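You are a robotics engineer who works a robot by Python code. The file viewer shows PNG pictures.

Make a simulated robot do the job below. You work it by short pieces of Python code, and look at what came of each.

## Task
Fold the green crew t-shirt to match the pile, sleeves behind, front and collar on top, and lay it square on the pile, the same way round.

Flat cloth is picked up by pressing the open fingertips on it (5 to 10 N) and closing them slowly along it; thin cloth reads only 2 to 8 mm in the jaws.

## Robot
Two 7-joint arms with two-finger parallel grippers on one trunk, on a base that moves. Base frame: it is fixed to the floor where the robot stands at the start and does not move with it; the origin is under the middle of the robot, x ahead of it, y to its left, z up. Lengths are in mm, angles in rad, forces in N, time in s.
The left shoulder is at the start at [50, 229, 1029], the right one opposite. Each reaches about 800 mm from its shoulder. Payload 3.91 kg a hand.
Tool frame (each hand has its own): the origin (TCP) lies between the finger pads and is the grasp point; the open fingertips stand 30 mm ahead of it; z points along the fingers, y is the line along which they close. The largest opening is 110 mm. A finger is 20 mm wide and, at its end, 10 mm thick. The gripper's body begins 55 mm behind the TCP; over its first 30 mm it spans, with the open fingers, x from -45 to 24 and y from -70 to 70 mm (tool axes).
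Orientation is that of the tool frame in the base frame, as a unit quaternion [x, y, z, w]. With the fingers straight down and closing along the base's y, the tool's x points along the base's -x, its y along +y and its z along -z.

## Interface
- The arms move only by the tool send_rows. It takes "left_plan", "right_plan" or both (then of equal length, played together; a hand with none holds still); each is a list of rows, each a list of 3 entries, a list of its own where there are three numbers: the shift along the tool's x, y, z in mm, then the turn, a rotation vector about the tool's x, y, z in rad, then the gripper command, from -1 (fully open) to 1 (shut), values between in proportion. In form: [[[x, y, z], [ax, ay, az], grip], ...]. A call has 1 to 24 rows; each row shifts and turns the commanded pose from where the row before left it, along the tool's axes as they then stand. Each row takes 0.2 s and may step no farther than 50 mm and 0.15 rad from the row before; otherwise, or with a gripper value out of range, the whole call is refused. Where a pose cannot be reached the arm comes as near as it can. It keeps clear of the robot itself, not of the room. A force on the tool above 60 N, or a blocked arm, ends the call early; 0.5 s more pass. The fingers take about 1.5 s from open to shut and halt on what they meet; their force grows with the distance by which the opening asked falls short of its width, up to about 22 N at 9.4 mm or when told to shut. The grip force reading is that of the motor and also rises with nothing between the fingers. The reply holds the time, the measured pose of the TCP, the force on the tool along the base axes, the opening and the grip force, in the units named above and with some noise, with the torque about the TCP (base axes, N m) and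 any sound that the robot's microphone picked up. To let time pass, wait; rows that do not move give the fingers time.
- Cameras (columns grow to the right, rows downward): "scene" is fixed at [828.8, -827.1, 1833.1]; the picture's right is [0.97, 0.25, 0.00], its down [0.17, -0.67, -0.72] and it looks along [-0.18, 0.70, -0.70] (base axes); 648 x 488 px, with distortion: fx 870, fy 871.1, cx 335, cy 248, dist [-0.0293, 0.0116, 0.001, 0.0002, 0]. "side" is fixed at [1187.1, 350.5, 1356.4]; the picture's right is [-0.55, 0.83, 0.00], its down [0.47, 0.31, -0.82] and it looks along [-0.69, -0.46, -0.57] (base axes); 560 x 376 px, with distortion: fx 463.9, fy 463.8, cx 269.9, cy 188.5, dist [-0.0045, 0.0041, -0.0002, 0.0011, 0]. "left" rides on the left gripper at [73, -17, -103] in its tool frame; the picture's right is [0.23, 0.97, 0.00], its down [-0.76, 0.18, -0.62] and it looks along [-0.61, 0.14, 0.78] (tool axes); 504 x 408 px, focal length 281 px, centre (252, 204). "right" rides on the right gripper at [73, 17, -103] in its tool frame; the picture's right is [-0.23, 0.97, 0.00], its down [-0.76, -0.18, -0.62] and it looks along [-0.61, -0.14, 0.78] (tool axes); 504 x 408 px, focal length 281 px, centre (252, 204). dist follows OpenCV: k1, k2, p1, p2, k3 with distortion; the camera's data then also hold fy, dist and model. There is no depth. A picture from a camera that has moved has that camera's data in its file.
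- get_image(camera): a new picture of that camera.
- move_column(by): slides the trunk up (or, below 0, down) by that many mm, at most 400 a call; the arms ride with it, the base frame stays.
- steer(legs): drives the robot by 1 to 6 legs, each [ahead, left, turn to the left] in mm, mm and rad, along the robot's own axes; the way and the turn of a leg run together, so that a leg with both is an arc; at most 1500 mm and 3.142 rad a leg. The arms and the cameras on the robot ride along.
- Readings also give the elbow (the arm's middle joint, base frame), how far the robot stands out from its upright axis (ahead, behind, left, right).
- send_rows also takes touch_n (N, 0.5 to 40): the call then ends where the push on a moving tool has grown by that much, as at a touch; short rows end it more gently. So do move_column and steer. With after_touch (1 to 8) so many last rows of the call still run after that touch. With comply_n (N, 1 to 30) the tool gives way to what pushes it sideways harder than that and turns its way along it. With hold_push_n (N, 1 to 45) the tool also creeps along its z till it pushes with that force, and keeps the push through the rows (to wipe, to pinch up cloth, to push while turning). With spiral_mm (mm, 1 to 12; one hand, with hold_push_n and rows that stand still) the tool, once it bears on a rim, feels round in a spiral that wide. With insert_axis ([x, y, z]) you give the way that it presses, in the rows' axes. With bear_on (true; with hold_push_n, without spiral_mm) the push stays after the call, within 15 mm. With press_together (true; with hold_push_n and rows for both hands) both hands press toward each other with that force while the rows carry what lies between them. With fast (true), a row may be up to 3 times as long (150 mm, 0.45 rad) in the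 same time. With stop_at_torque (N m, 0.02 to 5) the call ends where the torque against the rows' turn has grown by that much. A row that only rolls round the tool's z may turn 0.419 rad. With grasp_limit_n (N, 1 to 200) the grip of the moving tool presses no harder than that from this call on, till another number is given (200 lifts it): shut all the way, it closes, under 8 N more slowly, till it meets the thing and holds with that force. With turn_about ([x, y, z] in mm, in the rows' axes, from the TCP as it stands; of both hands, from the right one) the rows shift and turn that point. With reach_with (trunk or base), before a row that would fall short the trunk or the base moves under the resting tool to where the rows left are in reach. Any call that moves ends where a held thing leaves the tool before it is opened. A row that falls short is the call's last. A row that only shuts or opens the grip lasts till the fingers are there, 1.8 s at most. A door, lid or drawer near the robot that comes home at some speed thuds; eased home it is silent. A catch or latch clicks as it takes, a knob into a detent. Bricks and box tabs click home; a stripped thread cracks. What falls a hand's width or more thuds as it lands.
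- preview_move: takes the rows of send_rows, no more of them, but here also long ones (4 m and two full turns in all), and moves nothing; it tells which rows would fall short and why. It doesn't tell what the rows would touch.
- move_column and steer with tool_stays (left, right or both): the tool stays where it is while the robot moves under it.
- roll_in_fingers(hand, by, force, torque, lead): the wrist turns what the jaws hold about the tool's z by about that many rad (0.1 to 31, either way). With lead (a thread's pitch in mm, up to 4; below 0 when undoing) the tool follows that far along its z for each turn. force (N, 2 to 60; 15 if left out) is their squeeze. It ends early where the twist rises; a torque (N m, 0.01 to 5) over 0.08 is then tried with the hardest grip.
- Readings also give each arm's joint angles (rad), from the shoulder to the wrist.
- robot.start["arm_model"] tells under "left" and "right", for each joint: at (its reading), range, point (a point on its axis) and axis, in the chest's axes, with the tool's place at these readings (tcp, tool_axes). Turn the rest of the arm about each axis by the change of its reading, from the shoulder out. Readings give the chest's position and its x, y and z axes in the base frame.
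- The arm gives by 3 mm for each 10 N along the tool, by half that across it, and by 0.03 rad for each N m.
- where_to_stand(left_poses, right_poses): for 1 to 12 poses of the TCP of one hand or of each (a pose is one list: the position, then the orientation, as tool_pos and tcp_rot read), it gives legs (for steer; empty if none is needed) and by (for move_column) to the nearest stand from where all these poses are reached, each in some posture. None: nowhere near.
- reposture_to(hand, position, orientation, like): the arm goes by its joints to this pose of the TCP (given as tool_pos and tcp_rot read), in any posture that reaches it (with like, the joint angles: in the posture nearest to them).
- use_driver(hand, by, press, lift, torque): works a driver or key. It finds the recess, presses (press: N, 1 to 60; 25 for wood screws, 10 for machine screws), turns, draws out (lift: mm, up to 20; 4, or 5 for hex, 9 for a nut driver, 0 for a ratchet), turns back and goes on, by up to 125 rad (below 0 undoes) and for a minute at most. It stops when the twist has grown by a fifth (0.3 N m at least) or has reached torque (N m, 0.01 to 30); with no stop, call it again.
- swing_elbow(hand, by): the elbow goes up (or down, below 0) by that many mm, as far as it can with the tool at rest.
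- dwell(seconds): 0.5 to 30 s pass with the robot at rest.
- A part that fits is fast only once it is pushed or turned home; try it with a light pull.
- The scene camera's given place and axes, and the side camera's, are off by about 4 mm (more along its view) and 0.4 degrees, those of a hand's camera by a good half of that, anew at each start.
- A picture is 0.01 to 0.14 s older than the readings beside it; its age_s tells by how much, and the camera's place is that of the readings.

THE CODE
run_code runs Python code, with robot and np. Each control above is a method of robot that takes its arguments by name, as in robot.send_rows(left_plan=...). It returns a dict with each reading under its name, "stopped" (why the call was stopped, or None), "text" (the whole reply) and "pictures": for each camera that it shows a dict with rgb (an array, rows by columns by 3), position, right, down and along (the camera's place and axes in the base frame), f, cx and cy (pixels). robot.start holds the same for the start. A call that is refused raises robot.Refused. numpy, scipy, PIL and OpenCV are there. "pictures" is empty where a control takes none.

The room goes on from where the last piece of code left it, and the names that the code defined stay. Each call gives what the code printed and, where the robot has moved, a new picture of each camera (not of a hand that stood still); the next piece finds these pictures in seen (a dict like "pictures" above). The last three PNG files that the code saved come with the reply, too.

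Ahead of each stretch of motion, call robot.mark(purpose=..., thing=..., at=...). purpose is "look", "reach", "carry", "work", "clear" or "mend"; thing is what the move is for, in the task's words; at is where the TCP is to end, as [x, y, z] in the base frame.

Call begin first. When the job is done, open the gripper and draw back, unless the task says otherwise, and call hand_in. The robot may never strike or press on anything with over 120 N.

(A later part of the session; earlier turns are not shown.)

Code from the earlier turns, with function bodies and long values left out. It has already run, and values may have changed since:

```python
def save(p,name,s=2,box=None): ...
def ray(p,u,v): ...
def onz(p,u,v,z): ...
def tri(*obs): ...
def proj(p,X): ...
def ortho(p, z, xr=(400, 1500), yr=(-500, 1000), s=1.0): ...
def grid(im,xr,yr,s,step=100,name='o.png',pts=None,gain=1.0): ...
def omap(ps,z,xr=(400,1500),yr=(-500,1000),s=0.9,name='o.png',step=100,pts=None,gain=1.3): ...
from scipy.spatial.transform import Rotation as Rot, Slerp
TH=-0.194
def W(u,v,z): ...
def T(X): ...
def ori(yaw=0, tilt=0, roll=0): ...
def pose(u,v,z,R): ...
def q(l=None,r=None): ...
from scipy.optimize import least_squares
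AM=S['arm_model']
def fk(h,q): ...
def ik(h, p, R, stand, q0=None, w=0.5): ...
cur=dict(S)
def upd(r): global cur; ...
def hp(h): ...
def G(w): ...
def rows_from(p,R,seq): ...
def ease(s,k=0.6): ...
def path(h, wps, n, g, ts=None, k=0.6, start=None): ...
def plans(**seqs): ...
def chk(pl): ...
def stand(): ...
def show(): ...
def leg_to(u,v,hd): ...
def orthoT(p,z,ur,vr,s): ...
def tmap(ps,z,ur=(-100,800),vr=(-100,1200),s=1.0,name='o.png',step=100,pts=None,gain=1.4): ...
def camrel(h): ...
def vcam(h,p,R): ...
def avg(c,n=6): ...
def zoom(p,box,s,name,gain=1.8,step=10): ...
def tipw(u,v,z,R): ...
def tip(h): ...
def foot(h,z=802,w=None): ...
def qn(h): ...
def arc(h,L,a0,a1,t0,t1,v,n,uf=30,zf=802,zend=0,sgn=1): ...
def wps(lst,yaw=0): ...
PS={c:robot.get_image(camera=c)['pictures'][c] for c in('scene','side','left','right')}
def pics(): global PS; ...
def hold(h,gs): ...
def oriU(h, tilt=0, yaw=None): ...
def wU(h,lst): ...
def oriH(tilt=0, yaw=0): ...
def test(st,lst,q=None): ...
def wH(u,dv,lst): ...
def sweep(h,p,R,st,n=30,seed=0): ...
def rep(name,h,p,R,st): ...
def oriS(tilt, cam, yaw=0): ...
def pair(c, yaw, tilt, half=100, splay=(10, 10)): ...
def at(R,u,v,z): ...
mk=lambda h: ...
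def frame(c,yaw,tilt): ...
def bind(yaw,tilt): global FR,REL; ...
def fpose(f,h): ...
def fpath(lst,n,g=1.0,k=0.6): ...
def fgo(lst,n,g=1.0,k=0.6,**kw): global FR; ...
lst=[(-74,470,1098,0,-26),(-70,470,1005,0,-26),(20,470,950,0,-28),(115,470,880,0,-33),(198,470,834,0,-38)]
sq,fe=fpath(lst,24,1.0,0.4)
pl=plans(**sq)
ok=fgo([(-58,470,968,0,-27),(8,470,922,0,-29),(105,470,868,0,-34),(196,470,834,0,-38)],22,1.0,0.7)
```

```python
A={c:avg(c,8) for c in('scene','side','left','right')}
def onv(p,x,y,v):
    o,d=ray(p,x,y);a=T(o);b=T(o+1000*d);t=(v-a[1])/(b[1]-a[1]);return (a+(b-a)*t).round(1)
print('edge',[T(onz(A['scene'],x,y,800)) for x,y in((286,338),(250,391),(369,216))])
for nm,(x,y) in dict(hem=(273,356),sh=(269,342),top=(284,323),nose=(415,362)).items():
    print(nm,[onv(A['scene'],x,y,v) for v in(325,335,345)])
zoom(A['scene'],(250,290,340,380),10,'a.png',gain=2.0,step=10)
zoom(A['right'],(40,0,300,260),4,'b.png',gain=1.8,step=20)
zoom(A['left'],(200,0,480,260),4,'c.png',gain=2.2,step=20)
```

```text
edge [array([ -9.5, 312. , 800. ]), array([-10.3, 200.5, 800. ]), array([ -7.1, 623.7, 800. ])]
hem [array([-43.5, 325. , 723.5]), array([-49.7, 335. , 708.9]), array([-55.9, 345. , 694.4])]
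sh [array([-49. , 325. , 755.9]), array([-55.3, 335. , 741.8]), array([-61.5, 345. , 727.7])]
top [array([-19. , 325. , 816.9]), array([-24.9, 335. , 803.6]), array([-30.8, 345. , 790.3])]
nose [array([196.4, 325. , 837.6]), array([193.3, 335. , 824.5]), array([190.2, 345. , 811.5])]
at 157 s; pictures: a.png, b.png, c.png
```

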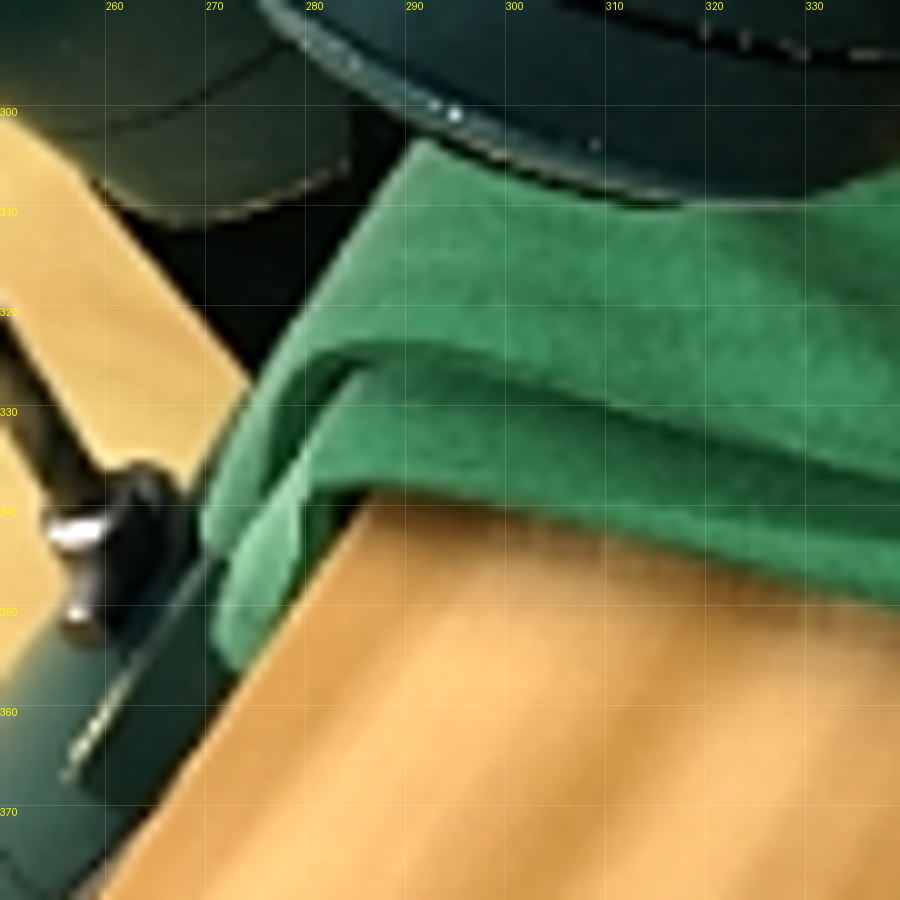

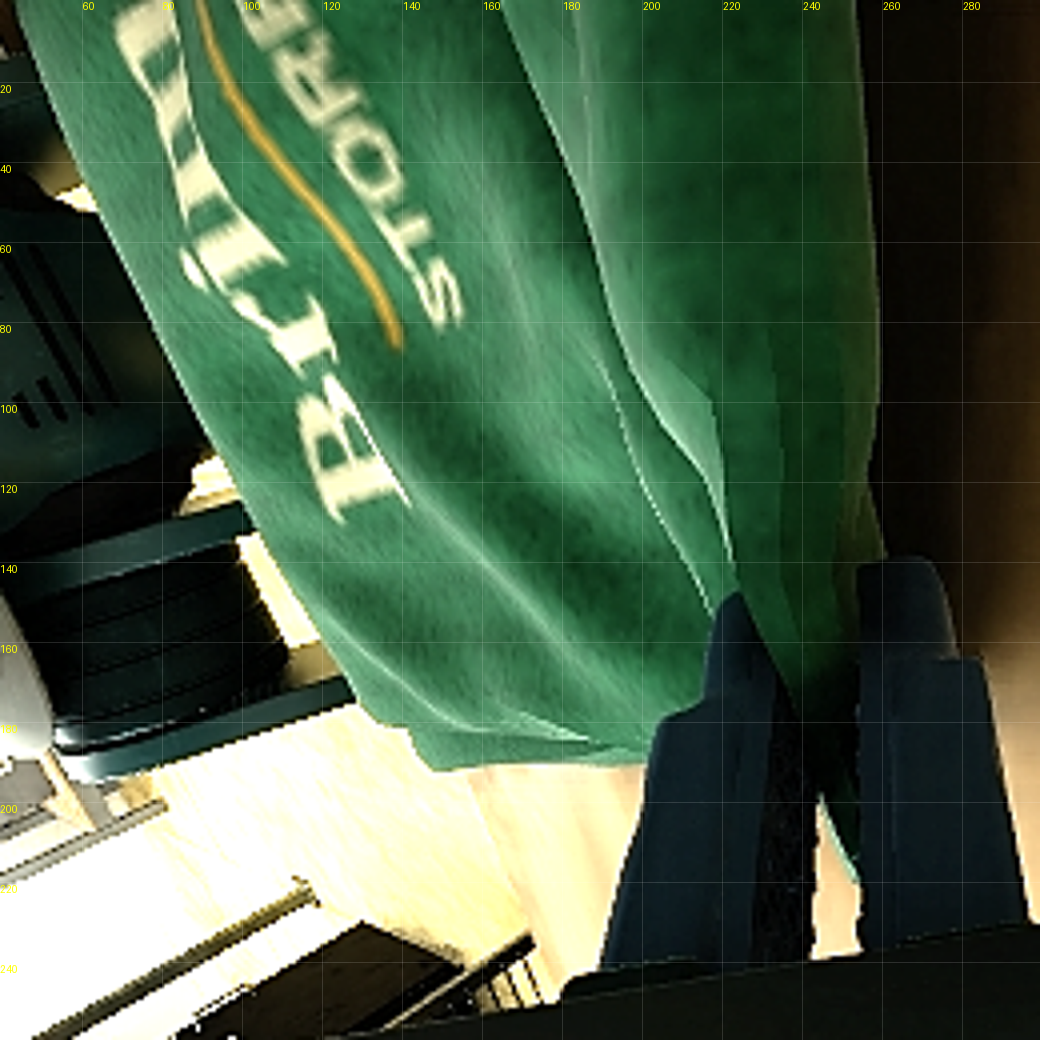

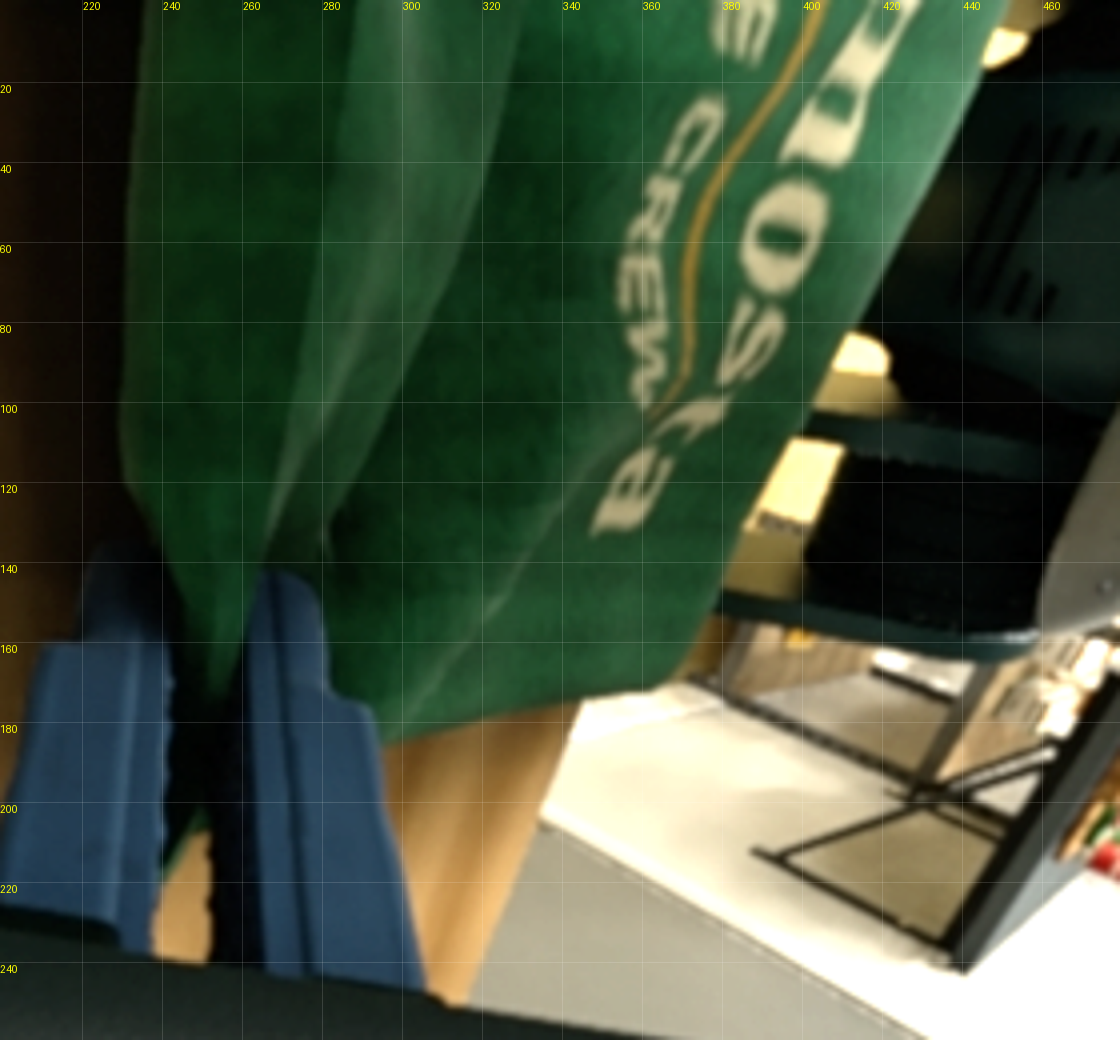

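```python
print(np.round(AM['left']['range'],2).tolist());print(np.round(AM['right']['range'],2).tolist())
def simseq(keys,nsub=6,q0=None,verbose=True):
    # keys: (stand4, c3, yaw, tilt, half, splayL, splayR)
    qs={h:np.array(cur[h+'_joint angles']) for h in('left','right')} if q0 is None else dict(q0)
    K=[np.r_[k[0],k[1],k[2:]] for k in keys]
    for a,b in zip(K[:-1],K[1:]):
        worst={h:0 for h in qs};mv=0
        for t in np.arange(1,nsub+1)/nsub:
            x=a+(b-a)*t;P=pair(x[4:7],x[7],x[8],x[9],(x[10],x[11]));out={}
            for h in qs:
                qs[h],e,pts=ik(h,*P[h],x[:4],qs[h]);worst[h]=max(worst[h],e);out[h]=pts
            mv=max(mv,out['left'][3][1])
        if verbose:
            print(b.round(0).tolist(),'max L elbow v',round(mv))
            for h in qs: print('   ',h,'err',round(worst[h],1),'q',qs[h].round(2).tolist(),'sh',out[h][1].round().tolist(),'el',out[h][3].round().tolist(),'wr',out[h][5].round().tolist())
    return qs
S0=(-261,451,5.8,1148);S1=(-520,460,0,1148);S2=(-150,640,15,1230)
keys=[(S0,(196,469,834),0,-38,99,10,10),(S0,(213,469,831),0,-36,99,10,10),(S0,(280,469,835),0,-14,99,10,10),
 (S0,(260,465,900),0,30,100,5,15),(S0,(200,462,890),0,75,100,0,22),(S1,(-60,462,890),0,75,100,0,22),(S1,(-60,462,790),0,88,100,0,22),(S1,(-10,462,800),0,88,100,0,22),
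 (S1,(60,462,1000),0,75,100,0,22),((-520,460,0,1230),(120,600,1200),-15,75,100,0,22),(S2,(400,950,1200),0,75,100,0,22),(S2,(640,968,1170),0,80,100,0,22),(S2,(520,968,1010),0,70,100,0,22),(S2,(370,968,870),0,68,100,0,22),(S2,(290,968,900),0,65,100,0,22)]
qs=simseq(keys)
```

```text
[[-1.15, 2.97], [-0.4, 2.57], [-2.57, 2.57], [0.03, 2.51], [-2.86, 2.86], [-2.01, 2.01], [-3.0, 3.0]]
[[-1.15, 2.97], [-0.4, 2.57], [-2.57, 2.57], [0.03, 2.51], [-2.86, 2.86], [-2.01, 2.01], [-3.0, 3.0]]
[-261.0, 451.0, 6.0, 1148.0, 213.0, 469.0, 831.0, 0.0, -36.0, 99.0, 10.0, 10.0] max L elbow v 725
    left err 0.0 q [1.29, 0.05, -1.46, 0.56, -1.38, 1.88, -1.06] sh [-234.0, 684.0, 1148.0] el [64.0, 709.0, 1065.0] wr [340.0, 606.0, 1006.0]
    right err 0.0 q [1.58, 0.31, -2.18, 0.98, -0.67, 1.5, -0.99] sh [-188.0, 228.0, 1148.0] el [119.0, 179.0, 1140.0] wr [340.0, 332.0, 1006.0]
[-261.0, 451.0, 6.0, 1148.0, 280.0, 469.0, 835.0, 0.0, -14.0, 99.0, 10.0, 10.0] max L elbow v 737
    left err 0.0 q [1.35, 0.14, -1.46, 0.76, -1.51, 1.59, -1.04] sh [-234.0, 684.0, 1148.0] el [64.0, 737.0, 1082.0] wr [332.0, 606.0, 1045.0]
    right err 0.0 q [1.69, 0.35, -2.21, 1.1, -0.85, 1.19, -0.96] sh [-188.0, 228.0, 1148.0] el [116.0, 167.0, 1172.0] wr [332.0, 332.0, 1045.0]
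[-261.0, 451.0, 6.0, 1148.0, 260.0, 465.0, 900.0, 0.0, 30.0, 100.0, 5.0, 15.0] max L elbow v 855
    left err 0.0 q [1.38, 0.55, -1.53, 1.84, -2.2, 1.29, -0.34] sh [-234.0, 684.0, 1148.0] el [20.0, 855.0, 1097.0] wr [150.0, 584.0, 1090.0]
    right err 0.0 q [2.05, 0.65, -2.39, 2.03, -2.11, 0.65, 0.13] sh [-188.0, 228.0, 1148.0] el [62.0, 77.0, 1253.0] wr [154.0, 308.0, 1084.0]
[-261.0, 451.0, 6.0, 1148.0, 200.0, 462.0, 890.0, 0.0, 75.0, 100.0, 0.0, 22.0] max L elbow v 866
    left err 20.1 q [1.81, -0.03, -2.54, 2.15, -2.83, 1.68, 1.06] sh [-234.0, 684.0, 1148.0] el [71.0, 693.0, 1206.0] wr [-10.0, 540.0, 960.0]
    right err 16.4 q [-0.37, -0.28, 0.01, 2.3, -2.67, 0.76, -2.19] sh [-188.0, 228.0, 1148.0] el [-286.0, 303.0, 863.0] wr [3.0, 280.0, 943.0]
[-520, 460, 0, 1148, -60, 462, 890, 0, 75, 100, 0, 22] max L elbow v 694
    left err 19.8 q [1.77, 0.05, -2.54, 2.2, -2.83, 1.78, 1.06] sh [-470.0, 689.0, 1148.0] el [-163.0, 693.0, 1195.0] wr [-271.0, 541.0, 959.0]
    right err 0.0 q [-0.31, -0.26, -0.05, 2.25, -2.66, 0.79, -2.2] sh [-470.0, 231.0, 1148.0] el [-543.0, 313.0, 858.0] wr [-257.0, 280.0, 943.0]
[-520, 460, 0, 1148, -60, 462, 790, 0, 88, 100, 0, 22] max L elbow v 685
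    left err 68.8 q [1.39, -0.07, -2.54, 1.8, -2.83, 1.94, 1.08] sh [-470.0, 689.0, 1148.0] el [-169.0, 656.0, 1078.0] wr [-270.0, 491.0, 848.0]
    right err 0.0 q [-0.26, 0.29, -0.42, 1.8, -2.24, -0.13, -2.29] sh [-470.0, 231.0, 1148.0] el [-528.0, 149.0, 854.0] wr [-264.0, 280.0, 797.0]
[-520, 460, 0, 1148, -10, 462, 800, 0, 88, 100, 0, 22] max L elbow v 663
    left err 68.5 q [1.46, -0.05, -2.54, 1.71, -2.83, 1.79, 1.03] sh [-470.0, 689.0, 1148.0] el [-165.0, 663.0, 1097.0] wr [-221.0, 493.0, 856.0]
    right err 0.0 q [-0.12, 0.24, -0.39, 1.72, -2.23, -0.04, -2.29] sh [-470.0, 231.0, 1148.0] el [-489.0, 164.0, 845.0] wr [-214.0, 280.0, 807.0]
[-520, 460, 0, 1148, 60, 462, 1000, 0, 75, 100, 0, 22] max L elbow v 743
    left err 54.8 q [2.12, 0.21, -2.53, 2.04, -2.82, 1.27, 0.89] sh [-470.0, 689.0, 1148.0] el [-200.0, 743.0, 1292.0] wr [-152.0, 562.0, 1057.0]
    right err 2.7 q [0.3, 0.01, -0.16, 2.05, -2.83, 1.03, -1.64] sh [-470.0, 231.0, 1148.0] el [-360.0, 232.0, 857.0] wr [-136.0, 276.0, 1052.0]
[-520, 460, 0, 1230, 120, 600, 1200, -15, 75, 100, 0, 22] max L elbow v 942
    left err 14.5 q [1.58, 1.02, -1.49, 1.77, -2.51, 0.6, -0.57] sh [-470.0, 689.0, 1230.0] el [-290.0, 942.0, 1233.0] wr [-59.0, 752.0, 1257.0]
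    right err 21.7 q [2.28, -0.02, -2.29, 1.72, -2.47, 1.01, 0.71] sh [-470.0, 231.0, 1230.0] el [-226.0, 251.0, 1421.0] wr [-118.0, 475.0, 1253.0]
[-150, 640, 15, 1230, 400, 950, 1200, 0, 75, 100, 0, 22] max L elbow v 1175
    left err 0.0 q [1.58, 1.13, -1.49, 1.88, -2.5, 0.6, -0.57] sh [-161.0, 874.0, 1230.0] el [-85.0, 1175.0, 1232.0] wr [188.0, 1050.0, 1257.0]
    right err 0.0 q [2.31, -0.05, -2.25, 1.77, -2.43, 1.08, 0.73] sh [-42.0, 432.0, 1230.0] el [178.0, 524.0, 1428.0] wr [203.0, 768.0, 1253.0]
[-150, 640, 15, 1230, 640, 968, 1170, 0, 80, 100, 0, 22] max L elbow v 1165
    left err 4.5 q [1.58, 0.1, -2.45, 0.13, -2.59, -0.28, 0.29] sh [-161.0, 874.0, 1230.0] el [134.0, 971.0, 1219.0] wr [419.0, 1065.0, 1208.0]
    right err 0.0 q [1.75, -0.21, -2.45, 0.55, -2.43, 0.42, 0.35] sh [-42.0, 432.0, 1230.0] el [226.0, 583.0, 1268.0] wr [439.0, 786.0, 1206.0]
[-150, 640, 15, 1230, 520, 968, 1010, 0, 70, 100, 0, 22] max L elbow v 1113
    left err 0.0 q [1.31, 0.69, -1.61, 1.16, -2.83, 0.23, -0.34] sh [-161.0, 874.0, 1230.0] el [27.0, 1113.0, 1165.0] wr [313.0, 1068.0, 1085.0]
    right err 0.0 q [1.71, -0.13, -2.41, 1.15, -2.74, 0.81, 0.77] sh [-42.0, 432.0, 1230.0] el [238.0, 561.0, 1259.0] wr [328.0, 786.0, 1080.0]
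[-150, 640, 15, 1230, 370, 968, 870, 0, 68, 100, 0, 22] max L elbow v 1121
    left err 0.0 q [0.32, 0.75, -0.61, 1.52, -2.83, 0.26, -1.05] sh [-161.0, 874.0, 1230.0] el [-128.0, 1093.0, 1012.0] wr [166.0, 1068.0, 952.0]
    right err 2.6 q [1.48, -0.3, -2.54, 1.32, -2.83, 1.21, 1.03] sh [-42.0, 432.0, 1230.0] el [211.0, 606.0, 1186.0] wr [180.0, 788.0, 949.0]
[-150, 640, 15, 1230, 290, 968, 900, 0, 65, 100, 0, 22] max L elbow v 1116
    left err 0.0 q [0.02, 0.93, -0.41, 1.86, -2.83, 0.38, -0.97] sh [-161.0, 874.0, 1230.0] el [-202.0, 1116.0, 1040.0] wr [91.0, 1068.0, 993.0]
    right err 0.0 q [1.57, -0.34, -2.43, 1.6, -2.75, 1.41, 1.04] sh [-42.0, 432.0, 1230.0] el [206.0, 617.0, 1214.0] wr [105.0, 786.0, 986.0]
at 157 s; pictures: none, as the robot has not moved
```

```python
q0={'left':np.array([1.99,0.267,-1.3,1.88,-1.232,1.731,1.456]),'right':np.array([2.021,0.11,-1.766,0.827,-1.014,1.895,-2.15])}
k=lambda c,y,t:(S0,c,y,t,98,10,10)
keys=[k((172,455,1135),82,-2),k((90,470,1140),45,-10),k((-35,470,1135),0,-18),k((-72,470,1015),0,-26),k((8,470,922),0,-29),k((196,470,834),0,-38)]
simseq(keys,6,q0)
print(AM['left']['at'],AM['right']['at'])
print('--- elbow-down branch')
S1=(-520,460,0,1148);S2=(-150,660,12,1230)
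keys=[(S1,(-60,462,790),0,88,100,0,22),(S1,(-59,462,790),0,88,100,0,22),(S1,(-10,462,800),0,88,100,0,22),
 (S1,(60,462,1000),0,75,100,0,22),((-520,460,0,1230),(40,700,1200),-12,75,100,0,22),(S2,(400,950,1200),0,75,100,0,22),(S2,(630,968,1170),0,80,100,0,22),(S2,(520,968,1010),0,70,100,0,22),(S2,(370,968,870),0,68,100,0,22),(S2,(290,968,900),0,65,100,0,22)]
q0={'left':np.array([-0.2,0.2,-0.2,1.8,0.3,-0.2,-1.5]),'right':np.array([-0.26,0.29,-0.42,1.8,0.9,0.13,0.85])}
qs=simseq(keys,6,q0)
```

```text
[-261.0, 451.0, 6.0, 1148.0, 90.0, 470.0, 1140.0, 45.0, -10.0, 98.0, 10.0, 10.0] max L elbow v 862
    left err 0.0 q [1.8, 0.57, -1.05, 2.1, -1.05, 1.76, 0.83] sh [-234.0, 684.0, 1148.0] el [10.0, 862.0, 1219.0] wr [20.0, 593.0, 1353.0]
    right err 0.0 q [2.2, 0.42, -1.83, 1.45, -0.78, 1.77, -1.22] sh [-188.0, 228.0, 1148.0] el [60.0, 144.0, 1316.0] wr [213.0, 400.0, 1353.0]
[-261.0, 451.0, 6.0, 1148.0, -35.0, 470.0, 1135.0, 0.0, -18.0, 98.0, 10.0, 10.0] max L elbow v 872
    left err 0.0 q [1.62, 0.54, -0.9, 2.1, -0.81, 1.92, 0.21] sh [-234.0, 684.0, 1148.0] el [23.0, 856.0, 1174.0] wr [32.0, 606.0, 1341.0]
    right err 0.0 q [2.57, 0.77, -1.9, 2.2, -0.44, 1.4, -0.19] sh [-188.0, 228.0, 1148.0] el [-35.0, 41.0, 1342.0] wr [32.0, 334.0, 1341.0]
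[-261.0, 451.0, 6.0, 1148.0, -72.0, 470.0, 1015.0, 0.0, -26.0, 98.0, 10.0, 10.0] max L elbow v 881
    left err 0.0 q [1.31, 0.65, -1.05, 2.34, -1.02, 1.77, 0.16] sh [-234.0, 684.0, 1148.0] el [-1.0, 881.0, 1090.0] wr [23.0, 606.0, 1210.0]
    right err 0.0 q [2.35, 0.74, -2.08, 2.45, -0.64, 1.06, -0.17] sh [-188.0, 228.0, 1148.0] el [9.0, 51.0, 1310.0] wr [23.0, 334.0, 1210.0]
[-261.0, 451.0, 6.0, 1148.0, 8.0, 470.0, 922.0, 0.0, -29.0, 98.0, 10.0, 10.0] max L elbow v 882
    left err 0.0 q [1.14, 0.62, -1.2, 2.02, -1.3, 1.79, -0.2] sh [-234.0, 684.0, 1148.0] el [-10.0, 872.0, 1045.0] wr [113.0, 606.0, 1111.0]
    right err 0.0 q [2.05, 0.66, -2.25, 2.17, -0.82, 1.03, -0.4] sh [-188.0, 228.0, 1148.0] el [60.0, 75.0, 1254.0] wr [113.0, 334.0, 1111.0]
[-261.0, 451.0, 6.0, 1148.0, 196.0, 470.0, 834.0, 0.0, -38.0, 98.0, 10.0, 10.0] max L elbow v 861
    left err 0.0 q [1.24, 0.1, -1.34, 0.7, -1.45, 1.93, -0.97] sh [-234.0, 684.0, 1148.0] el [58.0, 726.0, 1051.0] wr [329.0, 606.0, 1005.0]
    right err 0.0 q [1.59, 0.34, -2.18, 1.05, -0.66, 1.49, -0.96] sh [-188.0, 228.0, 1148.0] el [117.0, 172.0, 1143.0] wr [330.0, 334.0, 1005.0]
[2.5419, 0.56514, -1.97571, 1.64026, -0.78418, 1.70571, -2.18027] [2.44346, 0.85731, -1.90014, 1.934, -0.92904, 1.71636, -2.1122]
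--- elbow-down branch
[-520, 460, 0, 1148, -59, 462, 790, 0, 88, 100, 0, 22] max L elbow v 663
    left err 0.0 q [-0.35, -0.06, -0.35, 1.76, 1.18, 0.34, 0.24] sh [-470.0, 689.0, 1148.0] el [-557.0, 662.0, 851.0] wr [-279.0, 562.0, 798.0]
    right err 0.0 q [-0.25, 0.29, -0.42, 1.8, 0.9, 0.12, 0.85] sh [-470.0, 231.0, 1148.0] el [-528.0, 149.0, 854.0] wr [-263.0, 280.0, 797.0]
[-520, 460, 0, 1148, -10, 462, 800, 0, 88, 100, 0, 22] max L elbow v 658
    left err 0.0 q [-0.23, -0.17, -0.25, 1.69, 1.24, 0.23, 0.13] sh [-470.0, 689.0, 1148.0] el [-519.0, 633.0, 846.0] wr [-230.0, 562.0, 808.0]
    right err 0.0 q [-0.12, 0.24, -0.39, 1.72, 0.91, 0.04, 0.85] sh [-470.0, 231.0, 1148.0] el [-489.0, 164.0, 845.0] wr [-214.0, 280.0, 807.0]
[-520, 460, 0, 1148, 60, 462, 1000, 0, 75, 100, 0, 22] max L elbow v 707
    left err 0.0 q [0.36, 0.04, -0.47, 2.04, 2.75, 1.17, -1.09] sh [-470.0, 689.0, 1148.0] el [-343.0, 693.0, 865.0] wr [-152.0, 562.0, 1057.0]
    right err 0.0 q [0.27, -0.22, -0.02, 2.06, 0.27, -1.1, 1.26] sh [-470.0, 231.0, 1148.0] el [-369.0, 300.0, 862.0] wr [-137.0, 280.0, 1053.0]
[-520, 460, 0, 1230, 40, 700, 1200, -12, 75, 100, 0, 22] max L elbow v 595
    left err 69.8 q [1.51, -0.37, 1.34, 1.88, 2.83, 1.88, -2.97] sh [-470.0, 689.0, 1230.0] el [-174.0, 595.0, 1217.0] wr [-133.0, 886.0, 1280.0]
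    right err 0.0 q [0.81, -0.37, -0.86, 1.69, -0.48, -1.46, 2.33] sh [-470.0, 231.0, 1230.0] el [-257.0, 358.0, 1043.0] wr [-191.0, 563.0, 1253.0]
[-150, 660, 12, 1230, 400, 950, 1200, 0, 75, 100, 0, 22] max L elbow v 842
    left err 66.6 q [0.92, -0.37, 0.39, 1.92, 2.83, 1.56, -2.11] sh [-149.0, 894.0, 1230.0] el [111.0, 842.0, 1068.0] wr [212.0, 999.0, 1304.0]
    right err 0.0 q [0.8, -0.21, -0.72, 1.8, -0.34, -1.41, 2.23] sh [-54.0, 446.0, 1230.0] el [151.0, 571.0, 1032.0] wr [203.0, 768.0, 1253.0]
[-150, 660, 12, 1230, 630, 968, 1170, 0, 80, 100, 0, 22] max L elbow v 906
    left err 65.0 q [1.57, -0.24, 1.65, 0.66, 2.83, 0.64, -2.97] sh [-149.0, 894.0, 1230.0] el [162.0, 906.0, 1227.0] wr [415.0, 1068.0, 1212.0]
    right err 0.0 q [1.23, -0.24, -0.56, 0.66, -0.28, -0.56, 2.36] sh [-54.0, 446.0, 1230.0] el [210.0, 589.0, 1146.0] wr [429.0, 786.0, 1206.0]
[-150, 660, 12, 1230, 520, 968, 1010, 0, 70, 100, 0, 22] max L elbow v 885
    left err 36.2 q [1.35, -0.37, 1.58, 1.1, 2.83, 1.0, -2.97] sh [-149.0, 894.0, 1230.0] el [153.0, 863.0, 1164.0] wr [340.0, 1092.0, 1110.0]
    right err 0.0 q [0.74, -0.18, -0.65, 1.16, -0.39, -0.78, 2.43] sh [-54.0, 446.0, 1230.0] el [143.0, 558.0, 1016.0] wr [328.0, 786.0, 1080.0]
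[-150, 660, 12, 1230, 370, 968, 870, 0, 68, 100, 0, 22] max L elbow v 862
    left err 96.3 q [1.1, -0.37, 1.57, 1.37, 2.83, 1.31, -2.97] sh [-149.0, 894.0, 1230.0] el [130.0, 858.0, 1097.0] wr [235.0, 1127.0, 1015.0]
    right err 0.0 q [0.27, -0.16, -0.81, 1.36, -0.84, -0.75, 2.73] sh [-54.0, 446.0, 1230.0] el [25.0, 529.0, 941.0] wr [181.0, 786.0, 946.0]
[-150, 660, 12, 1230, 290, 968, 900, 0, 65, 100, 0, 22] max L elbow v 858
    left err 107.5 q [1.06, -0.37, 1.5, 1.69, 2.83, 1.7, -2.97] sh [-149.0, 894.0, 1230.0] el [124.0, 856.0, 1087.0] wr [156.0, 1154.0, 1060.0]
    right err 0.0 q [0.1, -0.17, -0.9, 1.63, -0.83, -0.95, 2.61] sh [-54.0, 446.0, 1230.0] el [-25.0, 520.0, 930.0] wr [105.0, 786.0, 986.0]
at 157 s; pictures: none, as the robot has not moved
```

```python
print({k:v for k,v in cur.items() if 'stand' in k or 'out' in k or 'chest' in k})
def trial(S1,S2,qL,qR,tg=88,spl=(0,22),verbose=True):
    Sl=(S1[0],S1[1],S1[2],S2[3])
    # pose of the pair relative to the base while driving
    def rel(Sa,Sb,c,yaw):
        d=Rot.from_euler('z',np.radians(Sb[2]-Sa[2])).apply([c[0]-Sa[0],c[1]-Sa[1],0]);return (Sb[0]+d[0],Sb[1]+d[1],c[2]),yaw+Sb[2]-Sa[2]
    cl=(20,560,1190);c2,y2=rel(Sl,S2,cl,0)
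    keys=[(S1,(-70,462,790),0,tg,100,*spl),(S1,(-69,462,790),0,tg,100,*spl),(S1,(-10,462,800),0,tg,100,*spl),
     (S1,(60,470,950),0,75,100,*spl),(Sl,cl,0,70,100,*spl),(S2,c2,y2,70,100,*spl),(S2,(630,968,1170),0,78,100,*spl),(S2,(520,968,1010),0,70,100,*spl),(S2,(370,968,870),0,68,100,*spl),(S2,(270,968,900),0,68,100,*spl)]
    return simseq(keys,6,{'left':np.array(qL),'right':np.array(qR)},verbose)
trial((-540,420,0,1148),(-150,720,8,1200),[-0.2,0.0,-0.1,1.7,-0.6,-0.2,2.0],[-0.2,0.1,-0.3,1.7,0.2,-0.1,1.5])
```

```text
{'stands out': [660.0, 300.0, 310.0, 390.0], 'chest position': [323.2, 178.1, 1148.5], 'chest axes': [[0.9958, -0.0912, 0.0001], [0.0912, 0.9958, -0.0001], [-0.0001, 0.0001, 1.0]], "left joints allow a turn about the tool's z of": [1.92, -4.014], "right joints allow a turn about the tool's z of": [4.014, -2.094]}
[-540, 420, 0, 1148, -69, 462, 790, 0, 88, 100, 0, 22] max L elbow v 608
    left err 12.7 q [-0.37, -0.12, -0.17, 1.84, -1.57, -0.13, 2.97] sh [-490.0, 649.0, 1148.0] el [-581.0, 608.0, 854.0] wr [-287.0, 564.0, 813.0]
    right err 0.0 q [-0.25, 0.1, -0.38, 1.75, 0.14, 0.06, 1.44] sh [-490.0, 191.0, 1148.0] el [-547.0, 166.0, 844.0] wr [-273.0, 280.0, 797.0]
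[-540, 420, 0, 1148, -10, 462, 800, 0, 88, 100, 0, 22] max L elbow v 606
    left err 10.9 q [-0.18, -0.15, -0.13, 1.7, -1.57, -0.11, 2.97] sh [-490.0, 649.0, 1148.0] el [-526.0, 599.0, 844.0] wr [-229.0, 563.0, 813.0]
    right err 0.0 q [-0.07, 0.1, -0.38, 1.63, 0.17, 0.0, 1.48] sh [-490.0, 191.0, 1148.0] el [-492.0, 169.0, 838.0] wr [-214.0, 280.0, 807.0]
[-540, 420, 0, 1148, 60, 470, 950, 0, 75, 100, 0, 22] max L elbow v 715
    left err 0.0 q [0.33, 0.24, -0.46, 1.95, -0.3, -1.0, 2.19] sh [-490.0, 649.0, 1148.0] el [-375.0, 715.0, 867.0] wr [-152.0, 570.0, 1007.0]
    right err 0.0 q [0.28, -0.04, -0.28, 1.87, 0.16, -0.83, 1.57] sh [-490.0, 191.0, 1148.0] el [-387.0, 208.0, 856.0] wr [-137.0, 288.0, 1003.0]
[-540, 420, 0, 1200, 20, 560, 1190, 0, 70, 100, 0, 22] max L elbow v 769
    left err 0.0 q [0.74, 0.41, -0.19, 2.21, 0.26, -1.63, 1.96] sh [-490.0, 649.0, 1200.0] el [-283.0, 769.0, 1002.0] wr [-187.0, 660.0, 1265.0]
    right err 0.0 q [0.7, -0.37, -0.39, 1.96, -0.12, -1.49, 1.75] sh [-490.0, 191.0, 1200.0] el [-292.0, 311.0, 993.0] wr [-172.0, 378.0, 1260.0]
[-150.0, 720.0, 8.0, 1200.0, 385.0, 937.0, 1190.0, 8.0, 70.0, 100.0, 0.0, 22.0] max L elbow v 1102
    left err 0.0 q [0.74, 0.41, -0.19, 2.21, 0.26, -1.63, 1.96] sh [-132.0, 954.0, 1200.0] el [56.0, 1102.0, 1002.0] wr [166.0, 1007.0, 1265.0]
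    right err 0.0 q [0.7, -0.37, -0.39, 1.96, -0.12, -1.49, 1.75] sh [-69.0, 500.0, 1200.0] el [111.0, 646.0, 993.0] wr [221.0, 729.0, 1260.0]
[-150, 720, 8, 1200, 630, 968, 1170, 0, 78, 100, 0, 22] max L elbow v 1097
    left err 0.0 q [1.15, 0.23, -0.3, 0.96, 0.44, -0.69, 1.55] sh [-132.0, 954.0, 1200.0] el [141.0, 1056.0, 1093.0] wr [415.0, 1068.0, 1216.0]
    right err 0.0 q [1.17, -0.32, -0.21, 0.82, -0.18, -0.65, 1.89] sh [-69.0, 500.0, 1200.0] el [191.0, 640.0, 1103.0] wr [430.0, 786.0, 1212.0]
[-150, 720, 8, 1200, 520, 968, 1010, 0, 70, 100, 0, 22] max L elbow v 1083
    left err 0.0 q [0.61, 0.36, -0.25, 1.5, 0.37, -0.8, 1.68] sh [-132.0, 954.0, 1200.0] el [35.0, 1083.0, 972.0] wr [313.0, 1068.0, 1085.0]
    right err 0.0 q [0.6, -0.34, -0.33, 1.34, -0.31, -0.78, 1.92] sh [-69.0, 500.0, 1200.0] el [93.0, 634.0, 971.0] wr [328.0, 786.0, 1080.0]
[-150, 720, 8, 1200, 370, 968, 870, 0, 68, 100, 0, 22] max L elbow v 1088
    left err 0.0 q [-0.01, 0.44, -0.13, 1.83, 0.3, -0.56, 1.72] sh [-132.0, 954.0, 1200.0] el [-132.0, 1084.0, 918.0] wr [166.0, 1068.0, 952.0]
    right err 0.0 q [0.01, -0.34, -0.48, 1.59, -0.62, -0.56, 2.05] sh [-69.0, 500.0, 1200.0] el [-64.0, 615.0, 912.0] wr [181.0, 786.0, 946.0]
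[-150, 720, 8, 1200, 270, 968, 900, 0, 68, 100, 0, 22] max L elbow v 1092
    left err 0.0 q [-0.37, 0.5, 0.05, 2.19, 0.31, -0.59, 1.77] sh [-132.0, 954.0, 1200.0] el [-231.0, 1092.0, 940.0] wr [66.0, 1068.0, 982.0]
    right err 0.0 q [-0.31, -0.36, -0.65, 1.88, -0.8, -0.62, 2.05] sh [-69.0, 500.0, 1200.0] el [-158.0, 610.0, 923.0] wr [81.0, 786.0, 976.0]
at 157 s; pictures: none, as the robot has not moved
```

```python
for nm,px in dict(rack=(287,182),rack2=(350,147),black=(262,189)).items(): print(nm,T(onz(A['side'],*px,0)))
def ik2(h,p,R,stand,q0,w=0.5):
    c=W(stand[0],stand[1],stand[3]);Rc=Rot.from_euler('z',TH+np.radians(stand[2]))
    pl=Rc.inv().apply(np.array(p)-c);Rl=(Rc.inv()*R).as_matrix()
    rg=np.array(AM[h]['range']);q0=np.clip(np.array(q0),rg[:,0]+.031,rg[:,1]-.031)
    def f(q):
        a,B,P=fk(h,q);e=P[3];r=np.hypot(e[0]/200,e[1]/260)
        return np.r_[a-pl,200*Rot.from_matrix(B.T@Rl).as_rotvec(),w*(q-q0),40*max(0,1-r)]
    s=least_squares(f,q0,bounds=(rg[:,0]+.03,rg[:,1]-.03),max_nfev=60)
    e=np.linalg.norm(s.fun[:6]);pts=fk(h,s.x)[2]
    return s.x,e,np.array([T(c+Rc.apply(x)) for x in pts])
ik1=ik;ik=ik2
trial((-560,350,8,1120),(-160,700,10,1200),[-0.1,0.15,-0.1,1.7,0.0,-0.1,1.6],[-0.1,0.15,-0.5,1.7,0.0,-0.1,1.6],88,(4,32))
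```

```text
rack [-955.7 -587.1    0. ]
rack2 [-1494.2  -578.2     0. ]
black [-817.  -634.1    0. ]
[-560, 350, 8, 1120, -69, 462, 790, 0, 88, 100, 4, 32] max L elbow v 608
    left err 0.0 q [-0.2, 0.11, -0.23, 1.8, -0.61, -0.06, 2.24] sh [-542.0, 584.0, 1120.0] el [-587.0, 608.0, 814.0] wr [-288.0, 577.0, 798.0]
    right err 0.0 q [-0.18, 0.15, -0.4, 1.81, 0.02, -0.04, 1.63] sh [-479.0, 130.0, 1120.0] el [-510.0, 87.0, 814.0] wr [-256.0, 246.0, 797.0]
[-560, 350, 8, 1120, -10, 462, 800, 0, 88, 100, 4, 32] max L elbow v 618
    left err 0.0 q [0.0, 0.12, -0.27, 1.65, -0.57, -0.11, 2.26] sh [-542.0, 584.0, 1120.0] el [-527.0, 618.0, 812.0] wr [-229.0, 577.0, 808.0]
    right err 0.0 q [0.01, 0.18, -0.41, 1.68, 0.08, -0.07, 1.67] sh [-479.0, 130.0, 1120.0] el [-452.0, 87.0, 814.0] wr [-196.0, 246.0, 807.0]
[-560, 350, 8, 1120, 60, 470, 950, 0, 75, 100, 4, 32] max L elbow v 709
    left err 0.0 q [0.54, 0.37, -0.52, 1.82, 0.07, -0.87, 2.1] sh [-542.0, 584.0, 1120.0] el [-394.0, 709.0, 878.0] wr [-152.0, 585.0, 1007.0]
    right err 0.0 q [0.41, 0.17, -0.38, 1.85, 0.28, -0.81, 1.78] sh [-479.0, 130.0, 1120.0] el [-333.0, 105.0, 847.0] wr [-120.0, 254.0, 998.0]
[-560, 350, 8, 1200, 20, 560, 1190, 0, 70, 100, 4, 32] max L elbow v 783
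    left err 0.0 q [0.86, 0.61, -0.33, 1.96, 0.59, -1.3, 1.97] sh [-542.0, 584.0, 1200.0] el [-361.0, 783.0, 1045.0] wr [-186.0, 675.0, 1265.0]
    right err 0.0 q [0.81, -0.13, -0.45, 1.88, 0.1, -1.39, 1.96] sh [-479.0, 130.0, 1200.0] el [-254.0, 212.0, 1002.0] wr [-155.0, 344.0, 1254.0]
[-160.0, 700.0, 10.0, 1200.0, 412.0, 930.0, 1190.0, 2.0, 70.0, 100.0, 4.0, 32.0] max L elbow v 1139
    left err 0.0 q [0.86, 0.61, -0.33, 1.96, 0.59, -1.3, 1.97] sh [-150.0, 934.0, 1200.0] el [24.0, 1139.0, 1045.0] wr [202.0, 1038.0, 1265.0]
    right err 0.0 q [0.81, -0.13, -0.45, 1.88, 0.1, -1.39, 1.96] sh [-71.0, 483.0, 1200.0] el [151.0, 573.0, 1002.0] wr [245.0, 708.0, 1254.0]
[-160, 700, 10, 1200, 630, 968, 1170, 0, 78, 100, 4, 32] max L elbow v 1129
    left err 0.0 q [1.28, 0.25, -0.45, 0.71, 0.8, -0.57, 1.33] sh [-150.0, 934.0, 1200.0] el [129.0, 1052.0, 1131.0] wr [415.0, 1083.0, 1216.0]
    right err 0.0 q [1.24, -0.18, -0.38, 0.73, 0.28, -0.55, 1.73] sh [-71.0, 483.0, 1200.0] el [206.0, 596.0, 1118.0] wr [448.0, 752.0, 1209.0]
[-160, 700, 10, 1200, 520, 968, 1010, 0, 70, 100, 4, 32] max L elbow v 1096
    left err 0.0 q [0.73, 0.45, -0.39, 1.35, 0.62, -0.68, 1.61] sh [-150.0, 934.0, 1200.0] el [25.0, 1096.0, 1001.0] wr [314.0, 1083.0, 1085.0]
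    right err 0.0 q [0.68, -0.16, -0.43, 1.3, 0.03, -0.7, 1.89] sh [-71.0, 483.0, 1200.0] el [121.0, 577.0, 974.0] wr [345.0, 752.0, 1074.0]
[-160, 700, 10, 1200, 370, 968, 870, 0, 68, 100, 4, 32] max L elbow v 1108
    left err 0.0 q [0.11, 0.59, -0.25, 1.72, 0.51, -0.47, 1.69] sh [-150.0, 934.0, 1200.0] el [-133.0, 1107.0, 943.0] wr [167.0, 1083.0, 952.0]
    right err 0.0 q [0.21, -0.06, -0.67, 1.57, -0.39, -0.58, 2.27] sh [-71.0, 483.0, 1200.0] el [1.0, 526.0, 901.0] wr [197.0, 752.0, 940.0]
[-160, 700, 10, 1200, 270, 968, 900, 0, 68, 100, 4, 32] max L elbow v 1118
    left err 0.0 q [-0.28, 0.68, -0.02, 2.09, 0.49, -0.51, 1.77] sh [-150.0, 934.0, 1200.0] el [-232.0, 1118.0, 963.0] wr [67.0, 1083.0, 982.0]
    right err 0.0 q [0.1, 0.06, -0.92, 1.88, -0.59, -0.84, 2.49] sh [-71.0, 483.0, 1200.0] el [-28.0, 490.0, 892.0] wr [97.0, 752.0, 970.0]
at 157 s; pictures: none, as the robot has not moved
```

```python
S1=(-560,340,8,1148)
def jpath(h,qa,qb,S,n=10):
    c=W(S[0],S[1],S[3]);Rc=Rot.from_euler('z',TH+np.radians(S[2]))
    for t in np.linspace(0,1,n+1):
        a,B,P=fk(h,qa+(qb-qa)*t);Wd=lambda x:T(c+Rc.apply(x)).round().tolist()
        print('  ',round(t,1),'tip',Wd(a+B@np.array([0,0,30])),'cam',Wd(a+B@np.array([90,0,-100])),'wr',Wd(P[5]),'el',Wd(P[3]))
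qr=simseq([(S0,(196,469,834),0,-38,99,10,10),(S0,(213,469,831),0,-36,99,10,10),(S0,(280,469,835),0,-14,99,10,10),(S0,(240,469,920),0,15,99,10,10)],4,None,False)
P=pair((-85,462,800),0,88,100,(4,32))
QG={}
for h,q in(('left',[-0.1,0.15,-0.1,1.7,0.0,-0.1,1.6]),('right',[-0.1,0.15,-0.5,1.7,0.0,-0.1,1.6])):
    QG[h],e,pts=ik(h,*P[h],S1,q);print(h,qr[h].round(2),QG[h].round(2),round(e,1),pts[3]);jpath(h,qr[h],QG[h],S1)
```

```text
left [ 1.42  0.56 -1.43  1.73 -1.83  1.37 -0.53] [-0.25  0.11 -0.19  1.78  0.02  0.02  1.62] 0.0 [-602.1  596.7  844. ]
   0.0 tip [-64.0, 476.0, 920.0] cam [-98.0, 409.0, 1059.0] wr [-121.0, 512.0, 1129.0] el [-295.0, 757.0, 1109.0]
   0.1 tip [-107.0, 393.0, 911.0] cam [-98.0, 380.0, 1068.0] wr [-126.0, 500.0, 1102.0] el [-297.0, 745.0, 1065.0]
   0.2 tip [-143.0, 328.0, 930.0] cam [-89.0, 373.0, 1072.0] wr [-133.0, 492.0, 1076.0] el [-307.0, 731.0, 1021.0]
   0.3 tip [-162.0, 286.0, 968.0] cam [-75.0, 381.0, 1060.0] wr [-140.0, 489.0, 1049.0] el [-324.0, 717.0, 980.0]
   0.4 tip [-160.0, 272.0, 1011.0] cam [-64.0, 397.0, 1029.0] wr [-149.0, 492.0, 1020.0] el [-349.0, 702.0, 941.0]
   0.5 tip [-138.0, 286.0, 1043.0] cam [-65.0, 414.0, 984.0] wr [-160.0, 498.0, 990.0] el [-380.0, 686.0, 908.0]
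   0.6 tip [-103.0, 324.0, 1052.0] cam [-81.0, 426.0, 933.0] wr [-175.0, 509.0, 956.0] el [-418.0, 668.0, 880.0]
   0.7 tip [-68.0, 379.0, 1028.0] cam [-110.0, 435.0, 886.0] wr [-195.0, 523.0, 920.0] el [-460.0, 651.0, 859.0]
   0.8 tip [-47.0, 443.0, 973.0] cam [-146.0, 443.0, 850.0] wr [-222.0, 540.0, 882.0] el [-506.0, 633.0, 845.0]
   0.9 tip [-50.0, 506.0, 893.0] cam [-184.0, 457.0, 824.0] wr [-258.0, 558.0, 844.0] el [-554.0, 615.0, 840.0]
   1.0 tip [-85.0, 562.0, 800.0] cam [-221.0, 481.0, 805.0] wr [-304.0, 577.0, 808.0] el [-602.0, 597.0, 844.0]
right [ 2.18  0.51 -2.42  1.9  -1.4   0.71 -0.3 ] [-0.22  0.12 -0.42  1.76  0.52  0.03  1.09] 0.1 [-522.6   84.1  842.6]
   0.0 tip [-56.0, 278.0, 920.0] cam [-96.0, 343.0, 1059.0] wr [-111.0, 238.0, 1129.0] el [-226.0, 14.0, 1293.0]
   0.1 tip [-136.0, 372.0, 887.0] cam [-120.0, 402.0, 1042.0] wr [-130.0, 284.0, 1089.0] el [-195.0, 32.0, 1238.0]
   0.2 tip [-215.0, 452.0, 891.0] cam [-139.0, 445.0, 1029.0] wr [-154.0, 322.0, 1057.0] el [-178.0, 47.0, 1176.0]
   0.3 tip [-274.0, 516.0, 926.0] cam [-151.0, 474.0, 1016.0] wr [-177.0, 351.0, 1034.0] el [-176.0, 60.0, 1110.0]
   0.4 tip [-300.0, 559.0, 978.0] cam [-159.0, 490.0, 997.0] wr [-195.0, 370.0, 1017.0] el [-190.0, 70.0, 1045.0]
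   0.5 tip [-288.0, 580.0, 1029.0] cam [-167.0, 496.0, 972.0] wr [-206.0, 378.0, 1001.0] el [-219.0, 78.0, 983.0]
   0.6 tip [-241.0, 578.0, 1057.0] cam [-177.0, 491.0, 942.0] wr [-210.0, 375.0, 980.0] el [-262.0, 83.0, 929.0]
   0.7 tip [-177.0, 554.0, 1049.0] cam [-190.0, 478.0, 910.0] wr [-212.0, 360.0, 951.0] el [-316.0, 86.0, 885.0]
   0.8 tip [-116.0, 508.0, 997.0] cam [-205.0, 455.0, 878.0] wr [-218.0, 333.0, 910.0] el [-380.0, 86.0, 855.0]
   0.9 tip [-80.0, 443.0, 909.0] cam [-222.0, 420.0, 843.0] wr [-235.0, 295.0, 860.0] el [-450.0, 86.0, 841.0]
   1.0 tip [-85.0, 362.0, 800.0] cam [-243.0, 369.0, 806.0] wr [-272.0, 245.0, 807.0] el [-523.0, 84.0, 843.0]
at 157 s; pictures: none, as the robot has not moved
```

```python
pair1=pair
RZ=Rot.from_rotvec([0,0,np.pi])
def pairO(c,yaw,tilt,half=100,splay=(-20,25)):
    P=pair1(c,yaw,tilt,half,splay);return {h:(p,R*RZ) for h,(p,R) in P.items()}
qrel=simseq([(S0,(196,469,834),0,-38,99,10,10),(S0,(213,469,831),0,-36,99,10,10),(S0,(280,469,835),0,-14,99,10,10),(S0,(280,469,900),0,0,105,10,10)],4,None,False)
pair=pairO
S1=(-540,240,10,1148);S2=(-160,735,10,1200);spl=(-20,25)
P=pair((-85,462,800),0,88,100,spl);QG={}
for h,q in(('left',[-0.1,0.15,-0.1,1.7,-0.5,-0.1,-1.0]),('right',[-0.1,0.15,-0.5,1.7,-0.5,-0.1,-1.0])):
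    QG[h],e,pts=ik(h,*P[h],S1,q);print(h,qrel[h].round(2),QG[h].round(2),round(e,1),pts[3]);jpath(h,qrel[h],QG[h],S1)
keys=[(S1,(-85,462,800),0,88,100,*spl),(S1,(-10,462,800),0,88,100,*spl),(S1,(60,465,950),0,75,100,*spl),((-540,240,10,1200),(60,470,1190),0,70,100,*spl),(S2,(440,965,1190),0,70,100,*spl),(S2,(630,968,1170),0,78,100,*spl),(S2,(520,968,1010),0,70,100,*spl),(S2,(370,968,870),0,68,100,*spl),(S2,(270,968,900),0,68,100,*spl)]
_=simseq(keys,8,QG)
pair=pair1
```

```text
left [ 1.43  0.36 -1.43  1.24 -1.6   1.49 -0.81] [-0.23  0.19 -0.25  1.77 -1.5  -0.46  0.06] 0.0 [-588.2  517.1  845.8]
   0.0 tip [-10.0, 402.0, 900.0] cam [-5.0, 336.0, 1044.0] wr [-12.0, 440.0, 1117.0] el [-257.0, 615.0, 1108.0]
   0.1 tip [-15.0, 330.0, 875.0] cam [-9.0, 306.0, 1031.0] wr [-27.0, 425.0, 1073.0] el [-264.0, 609.0, 1062.0]
   0.2 tip [-20.0, 270.0, 870.0] cam [-13.0, 291.0, 1026.0] wr [-45.0, 414.0, 1034.0] el [-279.0, 602.0, 1018.0]
   0.3 tip [-20.0, 230.0, 878.0] cam [-14.0, 294.0, 1023.0] wr [-65.0, 408.0, 1000.0] el [-301.0, 594.0, 976.0]
   0.4 tip [-13.0, 214.0, 894.0] cam [-14.0, 315.0, 1015.0] wr [-88.0, 407.0, 967.0] el [-329.0, 584.0, 939.0]
   0.5 tip [-1.0, 224.0, 907.0] cam [-18.0, 352.0, 999.0] wr [-112.0, 412.0, 937.0] el [-363.0, 574.0, 906.0]
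   0.6 tip [11.0, 260.0, 910.0] cam [-31.0, 400.0, 971.0] wr [-140.0, 420.0, 908.0] el [-402.0, 564.0, 880.0]
   0.7 tip [16.0, 318.0, 899.0] cam [-57.0, 455.0, 932.0] wr [-170.0, 433.0, 879.0] el [-446.0, 552.0, 860.0]
   0.8 tip [6.0, 393.0, 874.0] cam [-100.0, 510.0, 888.0] wr [-206.0, 449.0, 853.0] el [-492.0, 541.0, 847.0]
   0.9 tip [-26.0, 477.0, 838.0] cam [-161.0, 560.0, 844.0] wr [-246.0, 467.0, 828.0] el [-540.0, 529.0, 842.0]
   1.0 tip [-85.0, 562.0, 800.0] cam [-238.0, 602.0, 805.0] wr [-292.0, 487.0, 807.0] el [-588.0, 517.0, 846.0]
right [ 1.95  0.48 -2.27  1.47 -1.01  0.99 -0.76] [ 0.01  0.1  -0.88  1.61 -1.5  -0.62  0.04] 0.0 [-432.8    9.5  838.2]
   0.0 tip [6.0, 193.0, 900.0] cam [1.0, 259.0, 1044.0] wr [9.0, 155.0, 1117.0] el [-165.0, -57.0, 1240.0]
   0.1 tip [-27.0, 271.0, 856.0] cam [-24.0, 309.0, 1009.0] wr [-14.0, 193.0, 1061.0] el [-150.0, -42.0, 1190.0]
   0.2 tip [-68.0, 344.0, 829.0] cam [-53.0, 350.0, 986.0] wr [-44.0, 226.0, 1013.0] el [-145.0, -29.0, 1136.0]
   0.3 tip [-110.0, 410.0, 822.0] cam [-78.0, 380.0, 974.0] wr [-78.0, 253.0, 972.0] el [-150.0, -18.0, 1082.0]
   0.4 tip [-142.0, 462.0, 830.0] cam [-96.0, 397.0, 967.0] wr [-114.0, 274.0, 940.0] el [-166.0, -9.0, 1029.0]
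   0.5 tip [-160.0, 498.0, 849.0] cam [-106.0, 400.0, 960.0] wr [-148.0, 288.0, 914.0] el [-192.0, -2.0, 979.0]
   0.6 tip [-159.0, 515.0, 868.0] cam [-110.0, 388.0, 948.0] wr [-179.0, 297.0, 892.0] el [-227.0, 3.0, 934.0]
   0.7 tip [-142.0, 510.0, 878.0] cam [-110.0, 363.0, 926.0] wr [-207.0, 300.0, 872.0] el [-270.0, 7.0, 896.0]
   0.8 tip [-117.0, 482.0, 872.0] cam [-116.0, 326.0, 893.0] wr [-232.0, 296.0, 852.0] el [-320.0, 9.0, 867.0]
   0.9 tip [-94.0, 432.0, 845.0] cam [-132.0, 279.0, 850.0] wr [-257.0, 286.0, 831.0] el [-375.0, 10.0, 847.0]
   1.0 tip [-85.0, 362.0, 800.0] cam [-165.0, 226.0, 803.0] wr [-284.0, 269.0, 807.0] el [-433.0, 10.0, 838.0]
[-540, 240, 10, 1148, -10, 462, 800, 0, 88, 100, -20, 25] max L elbow v 516
    left err 0.0 q [0.01, 0.12, -0.26, 1.55, -1.47, -0.43, 0.02] sh [-530.0, 474.0, 1148.0] el [-515.0, 510.0, 840.0] wr [-216.0, 487.0, 807.0]
    right err 0.0 q [0.18, 0.08, -0.81, 1.44, -1.43, -0.53, 0.08] sh [-451.0, 23.0, 1148.0] el [-382.0, 26.0, 845.0] wr [-209.0, 269.0, 807.0]
[-540, 240, 10, 1148, 60, 465, 950, 0, 75, 100, -20, 25] max L elbow v 576
    left err 0.0 q [0.44, 0.28, -0.43, 1.77, -0.39, -0.99, -0.89] sh [-530.0, 474.0, 1148.0] el [-402.0, 576.0, 884.0] wr [-140.0, 490.0, 1003.0]
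    right err 0.0 q [0.59, 0.15, -0.83, 1.71, -0.29, -0.92, -0.66] sh [-451.0, 23.0, 1148.0] el [-266.0, 23.0, 898.0] wr [-133.0, 272.0, 1002.0]
[-540, 240, 10, 1200, 60, 470, 1190, 0, 70, 100, -20, 25] max L elbow v 586
    left err 0.0 q [0.9, 0.25, -0.37, 1.84, -0.07, -1.51, -1.2] sh [-530.0, 474.0, 1200.0] el [-299.0, 585.0, 1026.0] wr [-134.0, 495.0, 1261.0]
    right err 0.0 q [0.99, 0.02, -0.68, 1.78, 0.08, -1.4, -0.86] sh [-451.0, 23.0, 1200.0] el [-188.0, 75.0, 1044.0] wr [-127.0, 277.0, 1258.0]
[-160, 735, 10, 1200, 440, 965, 1190, 0, 70, 100, -20, 25] max L elbow v 1080
    left err 0.0 q [0.9, 0.25, -0.37, 1.84, -0.07, -1.51, -1.2] sh [-150.0, 969.0, 1200.0] el [81.0, 1080.0, 1026.0] wr [246.0, 990.0, 1261.0]
    right err 0.0 q [0.99, 0.02, -0.68, 1.78, 0.08, -1.4, -0.86] sh [-71.0, 518.0, 1200.0] el [192.0, 570.0, 1044.0] wr [253.0, 772.0, 1258.0]
[-160, 735, 10, 1200, 630, 968, 1170, 0, 78, 100, -20, 25] max L elbow v 1075
    left err 0.0 q [1.24, 0.03, -0.44, 0.78, -0.28, -0.75, -0.96] sh [-150.0, 969.0, 1200.0] el [144.0, 1021.0, 1117.0] wr [428.0, 993.0, 1213.0]
    right err 0.0 q [1.23, -0.04, -0.65, 0.89, 0.16, -0.65, -1.02] sh [-71.0, 518.0, 1200.0] el [217.0, 593.0, 1112.0] wr [435.0, 775.0, 1211.0]
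[-160, 735, 10, 1200, 520, 968, 1010, 0, 70, 100, -20, 25] max L elbow v 1058
    left err 0.0 q [0.71, 0.2, -0.45, 1.4, -0.28, -0.96, -0.96] sh [-150.0, 969.0, 1200.0] el [50.0, 1058.0, 980.0] wr [326.0, 993.0, 1081.0]
    right err 0.0 q [0.75, 0.04, -0.7, 1.39, -0.08, -0.82, -0.83] sh [-71.0, 518.0, 1200.0] el [149.0, 556.0, 984.0] wr [333.0, 775.0, 1078.0]
[-160, 735, 10, 1200, 370, 968, 870, 0, 68, 100, -20, 25] max L elbow v 1074
    left err 0.0 q [0.14, 0.34, -0.42, 1.78, -0.51, -0.86, -0.76] sh [-150.0, 969.0, 1200.0] el [-109.0, 1074.0, 910.0] wr [178.0, 993.0, 947.0]
    right err 0.0 q [0.24, 0.06, -0.79, 1.65, -0.53, -0.75, -0.61] sh [-71.0, 518.0, 1200.0] el [17.0, 530.0, 902.0] wr [185.0, 775.0, 945.0]
[-160, 735, 10, 1200, 270, 968, 900, 0, 68, 100, -20, 25] max L elbow v 1097
    left err 0.0 q [-0.15, 0.47, -0.36, 2.17, -0.52, -0.96, -0.76] sh [-150.0, 969.0, 1200.0] el [-198.0, 1097.0, 921.0] wr [78.0, 993.0, 977.0]
    right err 0.0 q [0.06, 0.08, -0.92, 1.95, -0.69, -0.95, -0.61] sh [-71.0, 518.0, 1200.0] el [-40.0, 514.0, 891.0] wr [85.0, 775.0, 975.0]
at 157 s; pictures: none, as the robot has not moved
```

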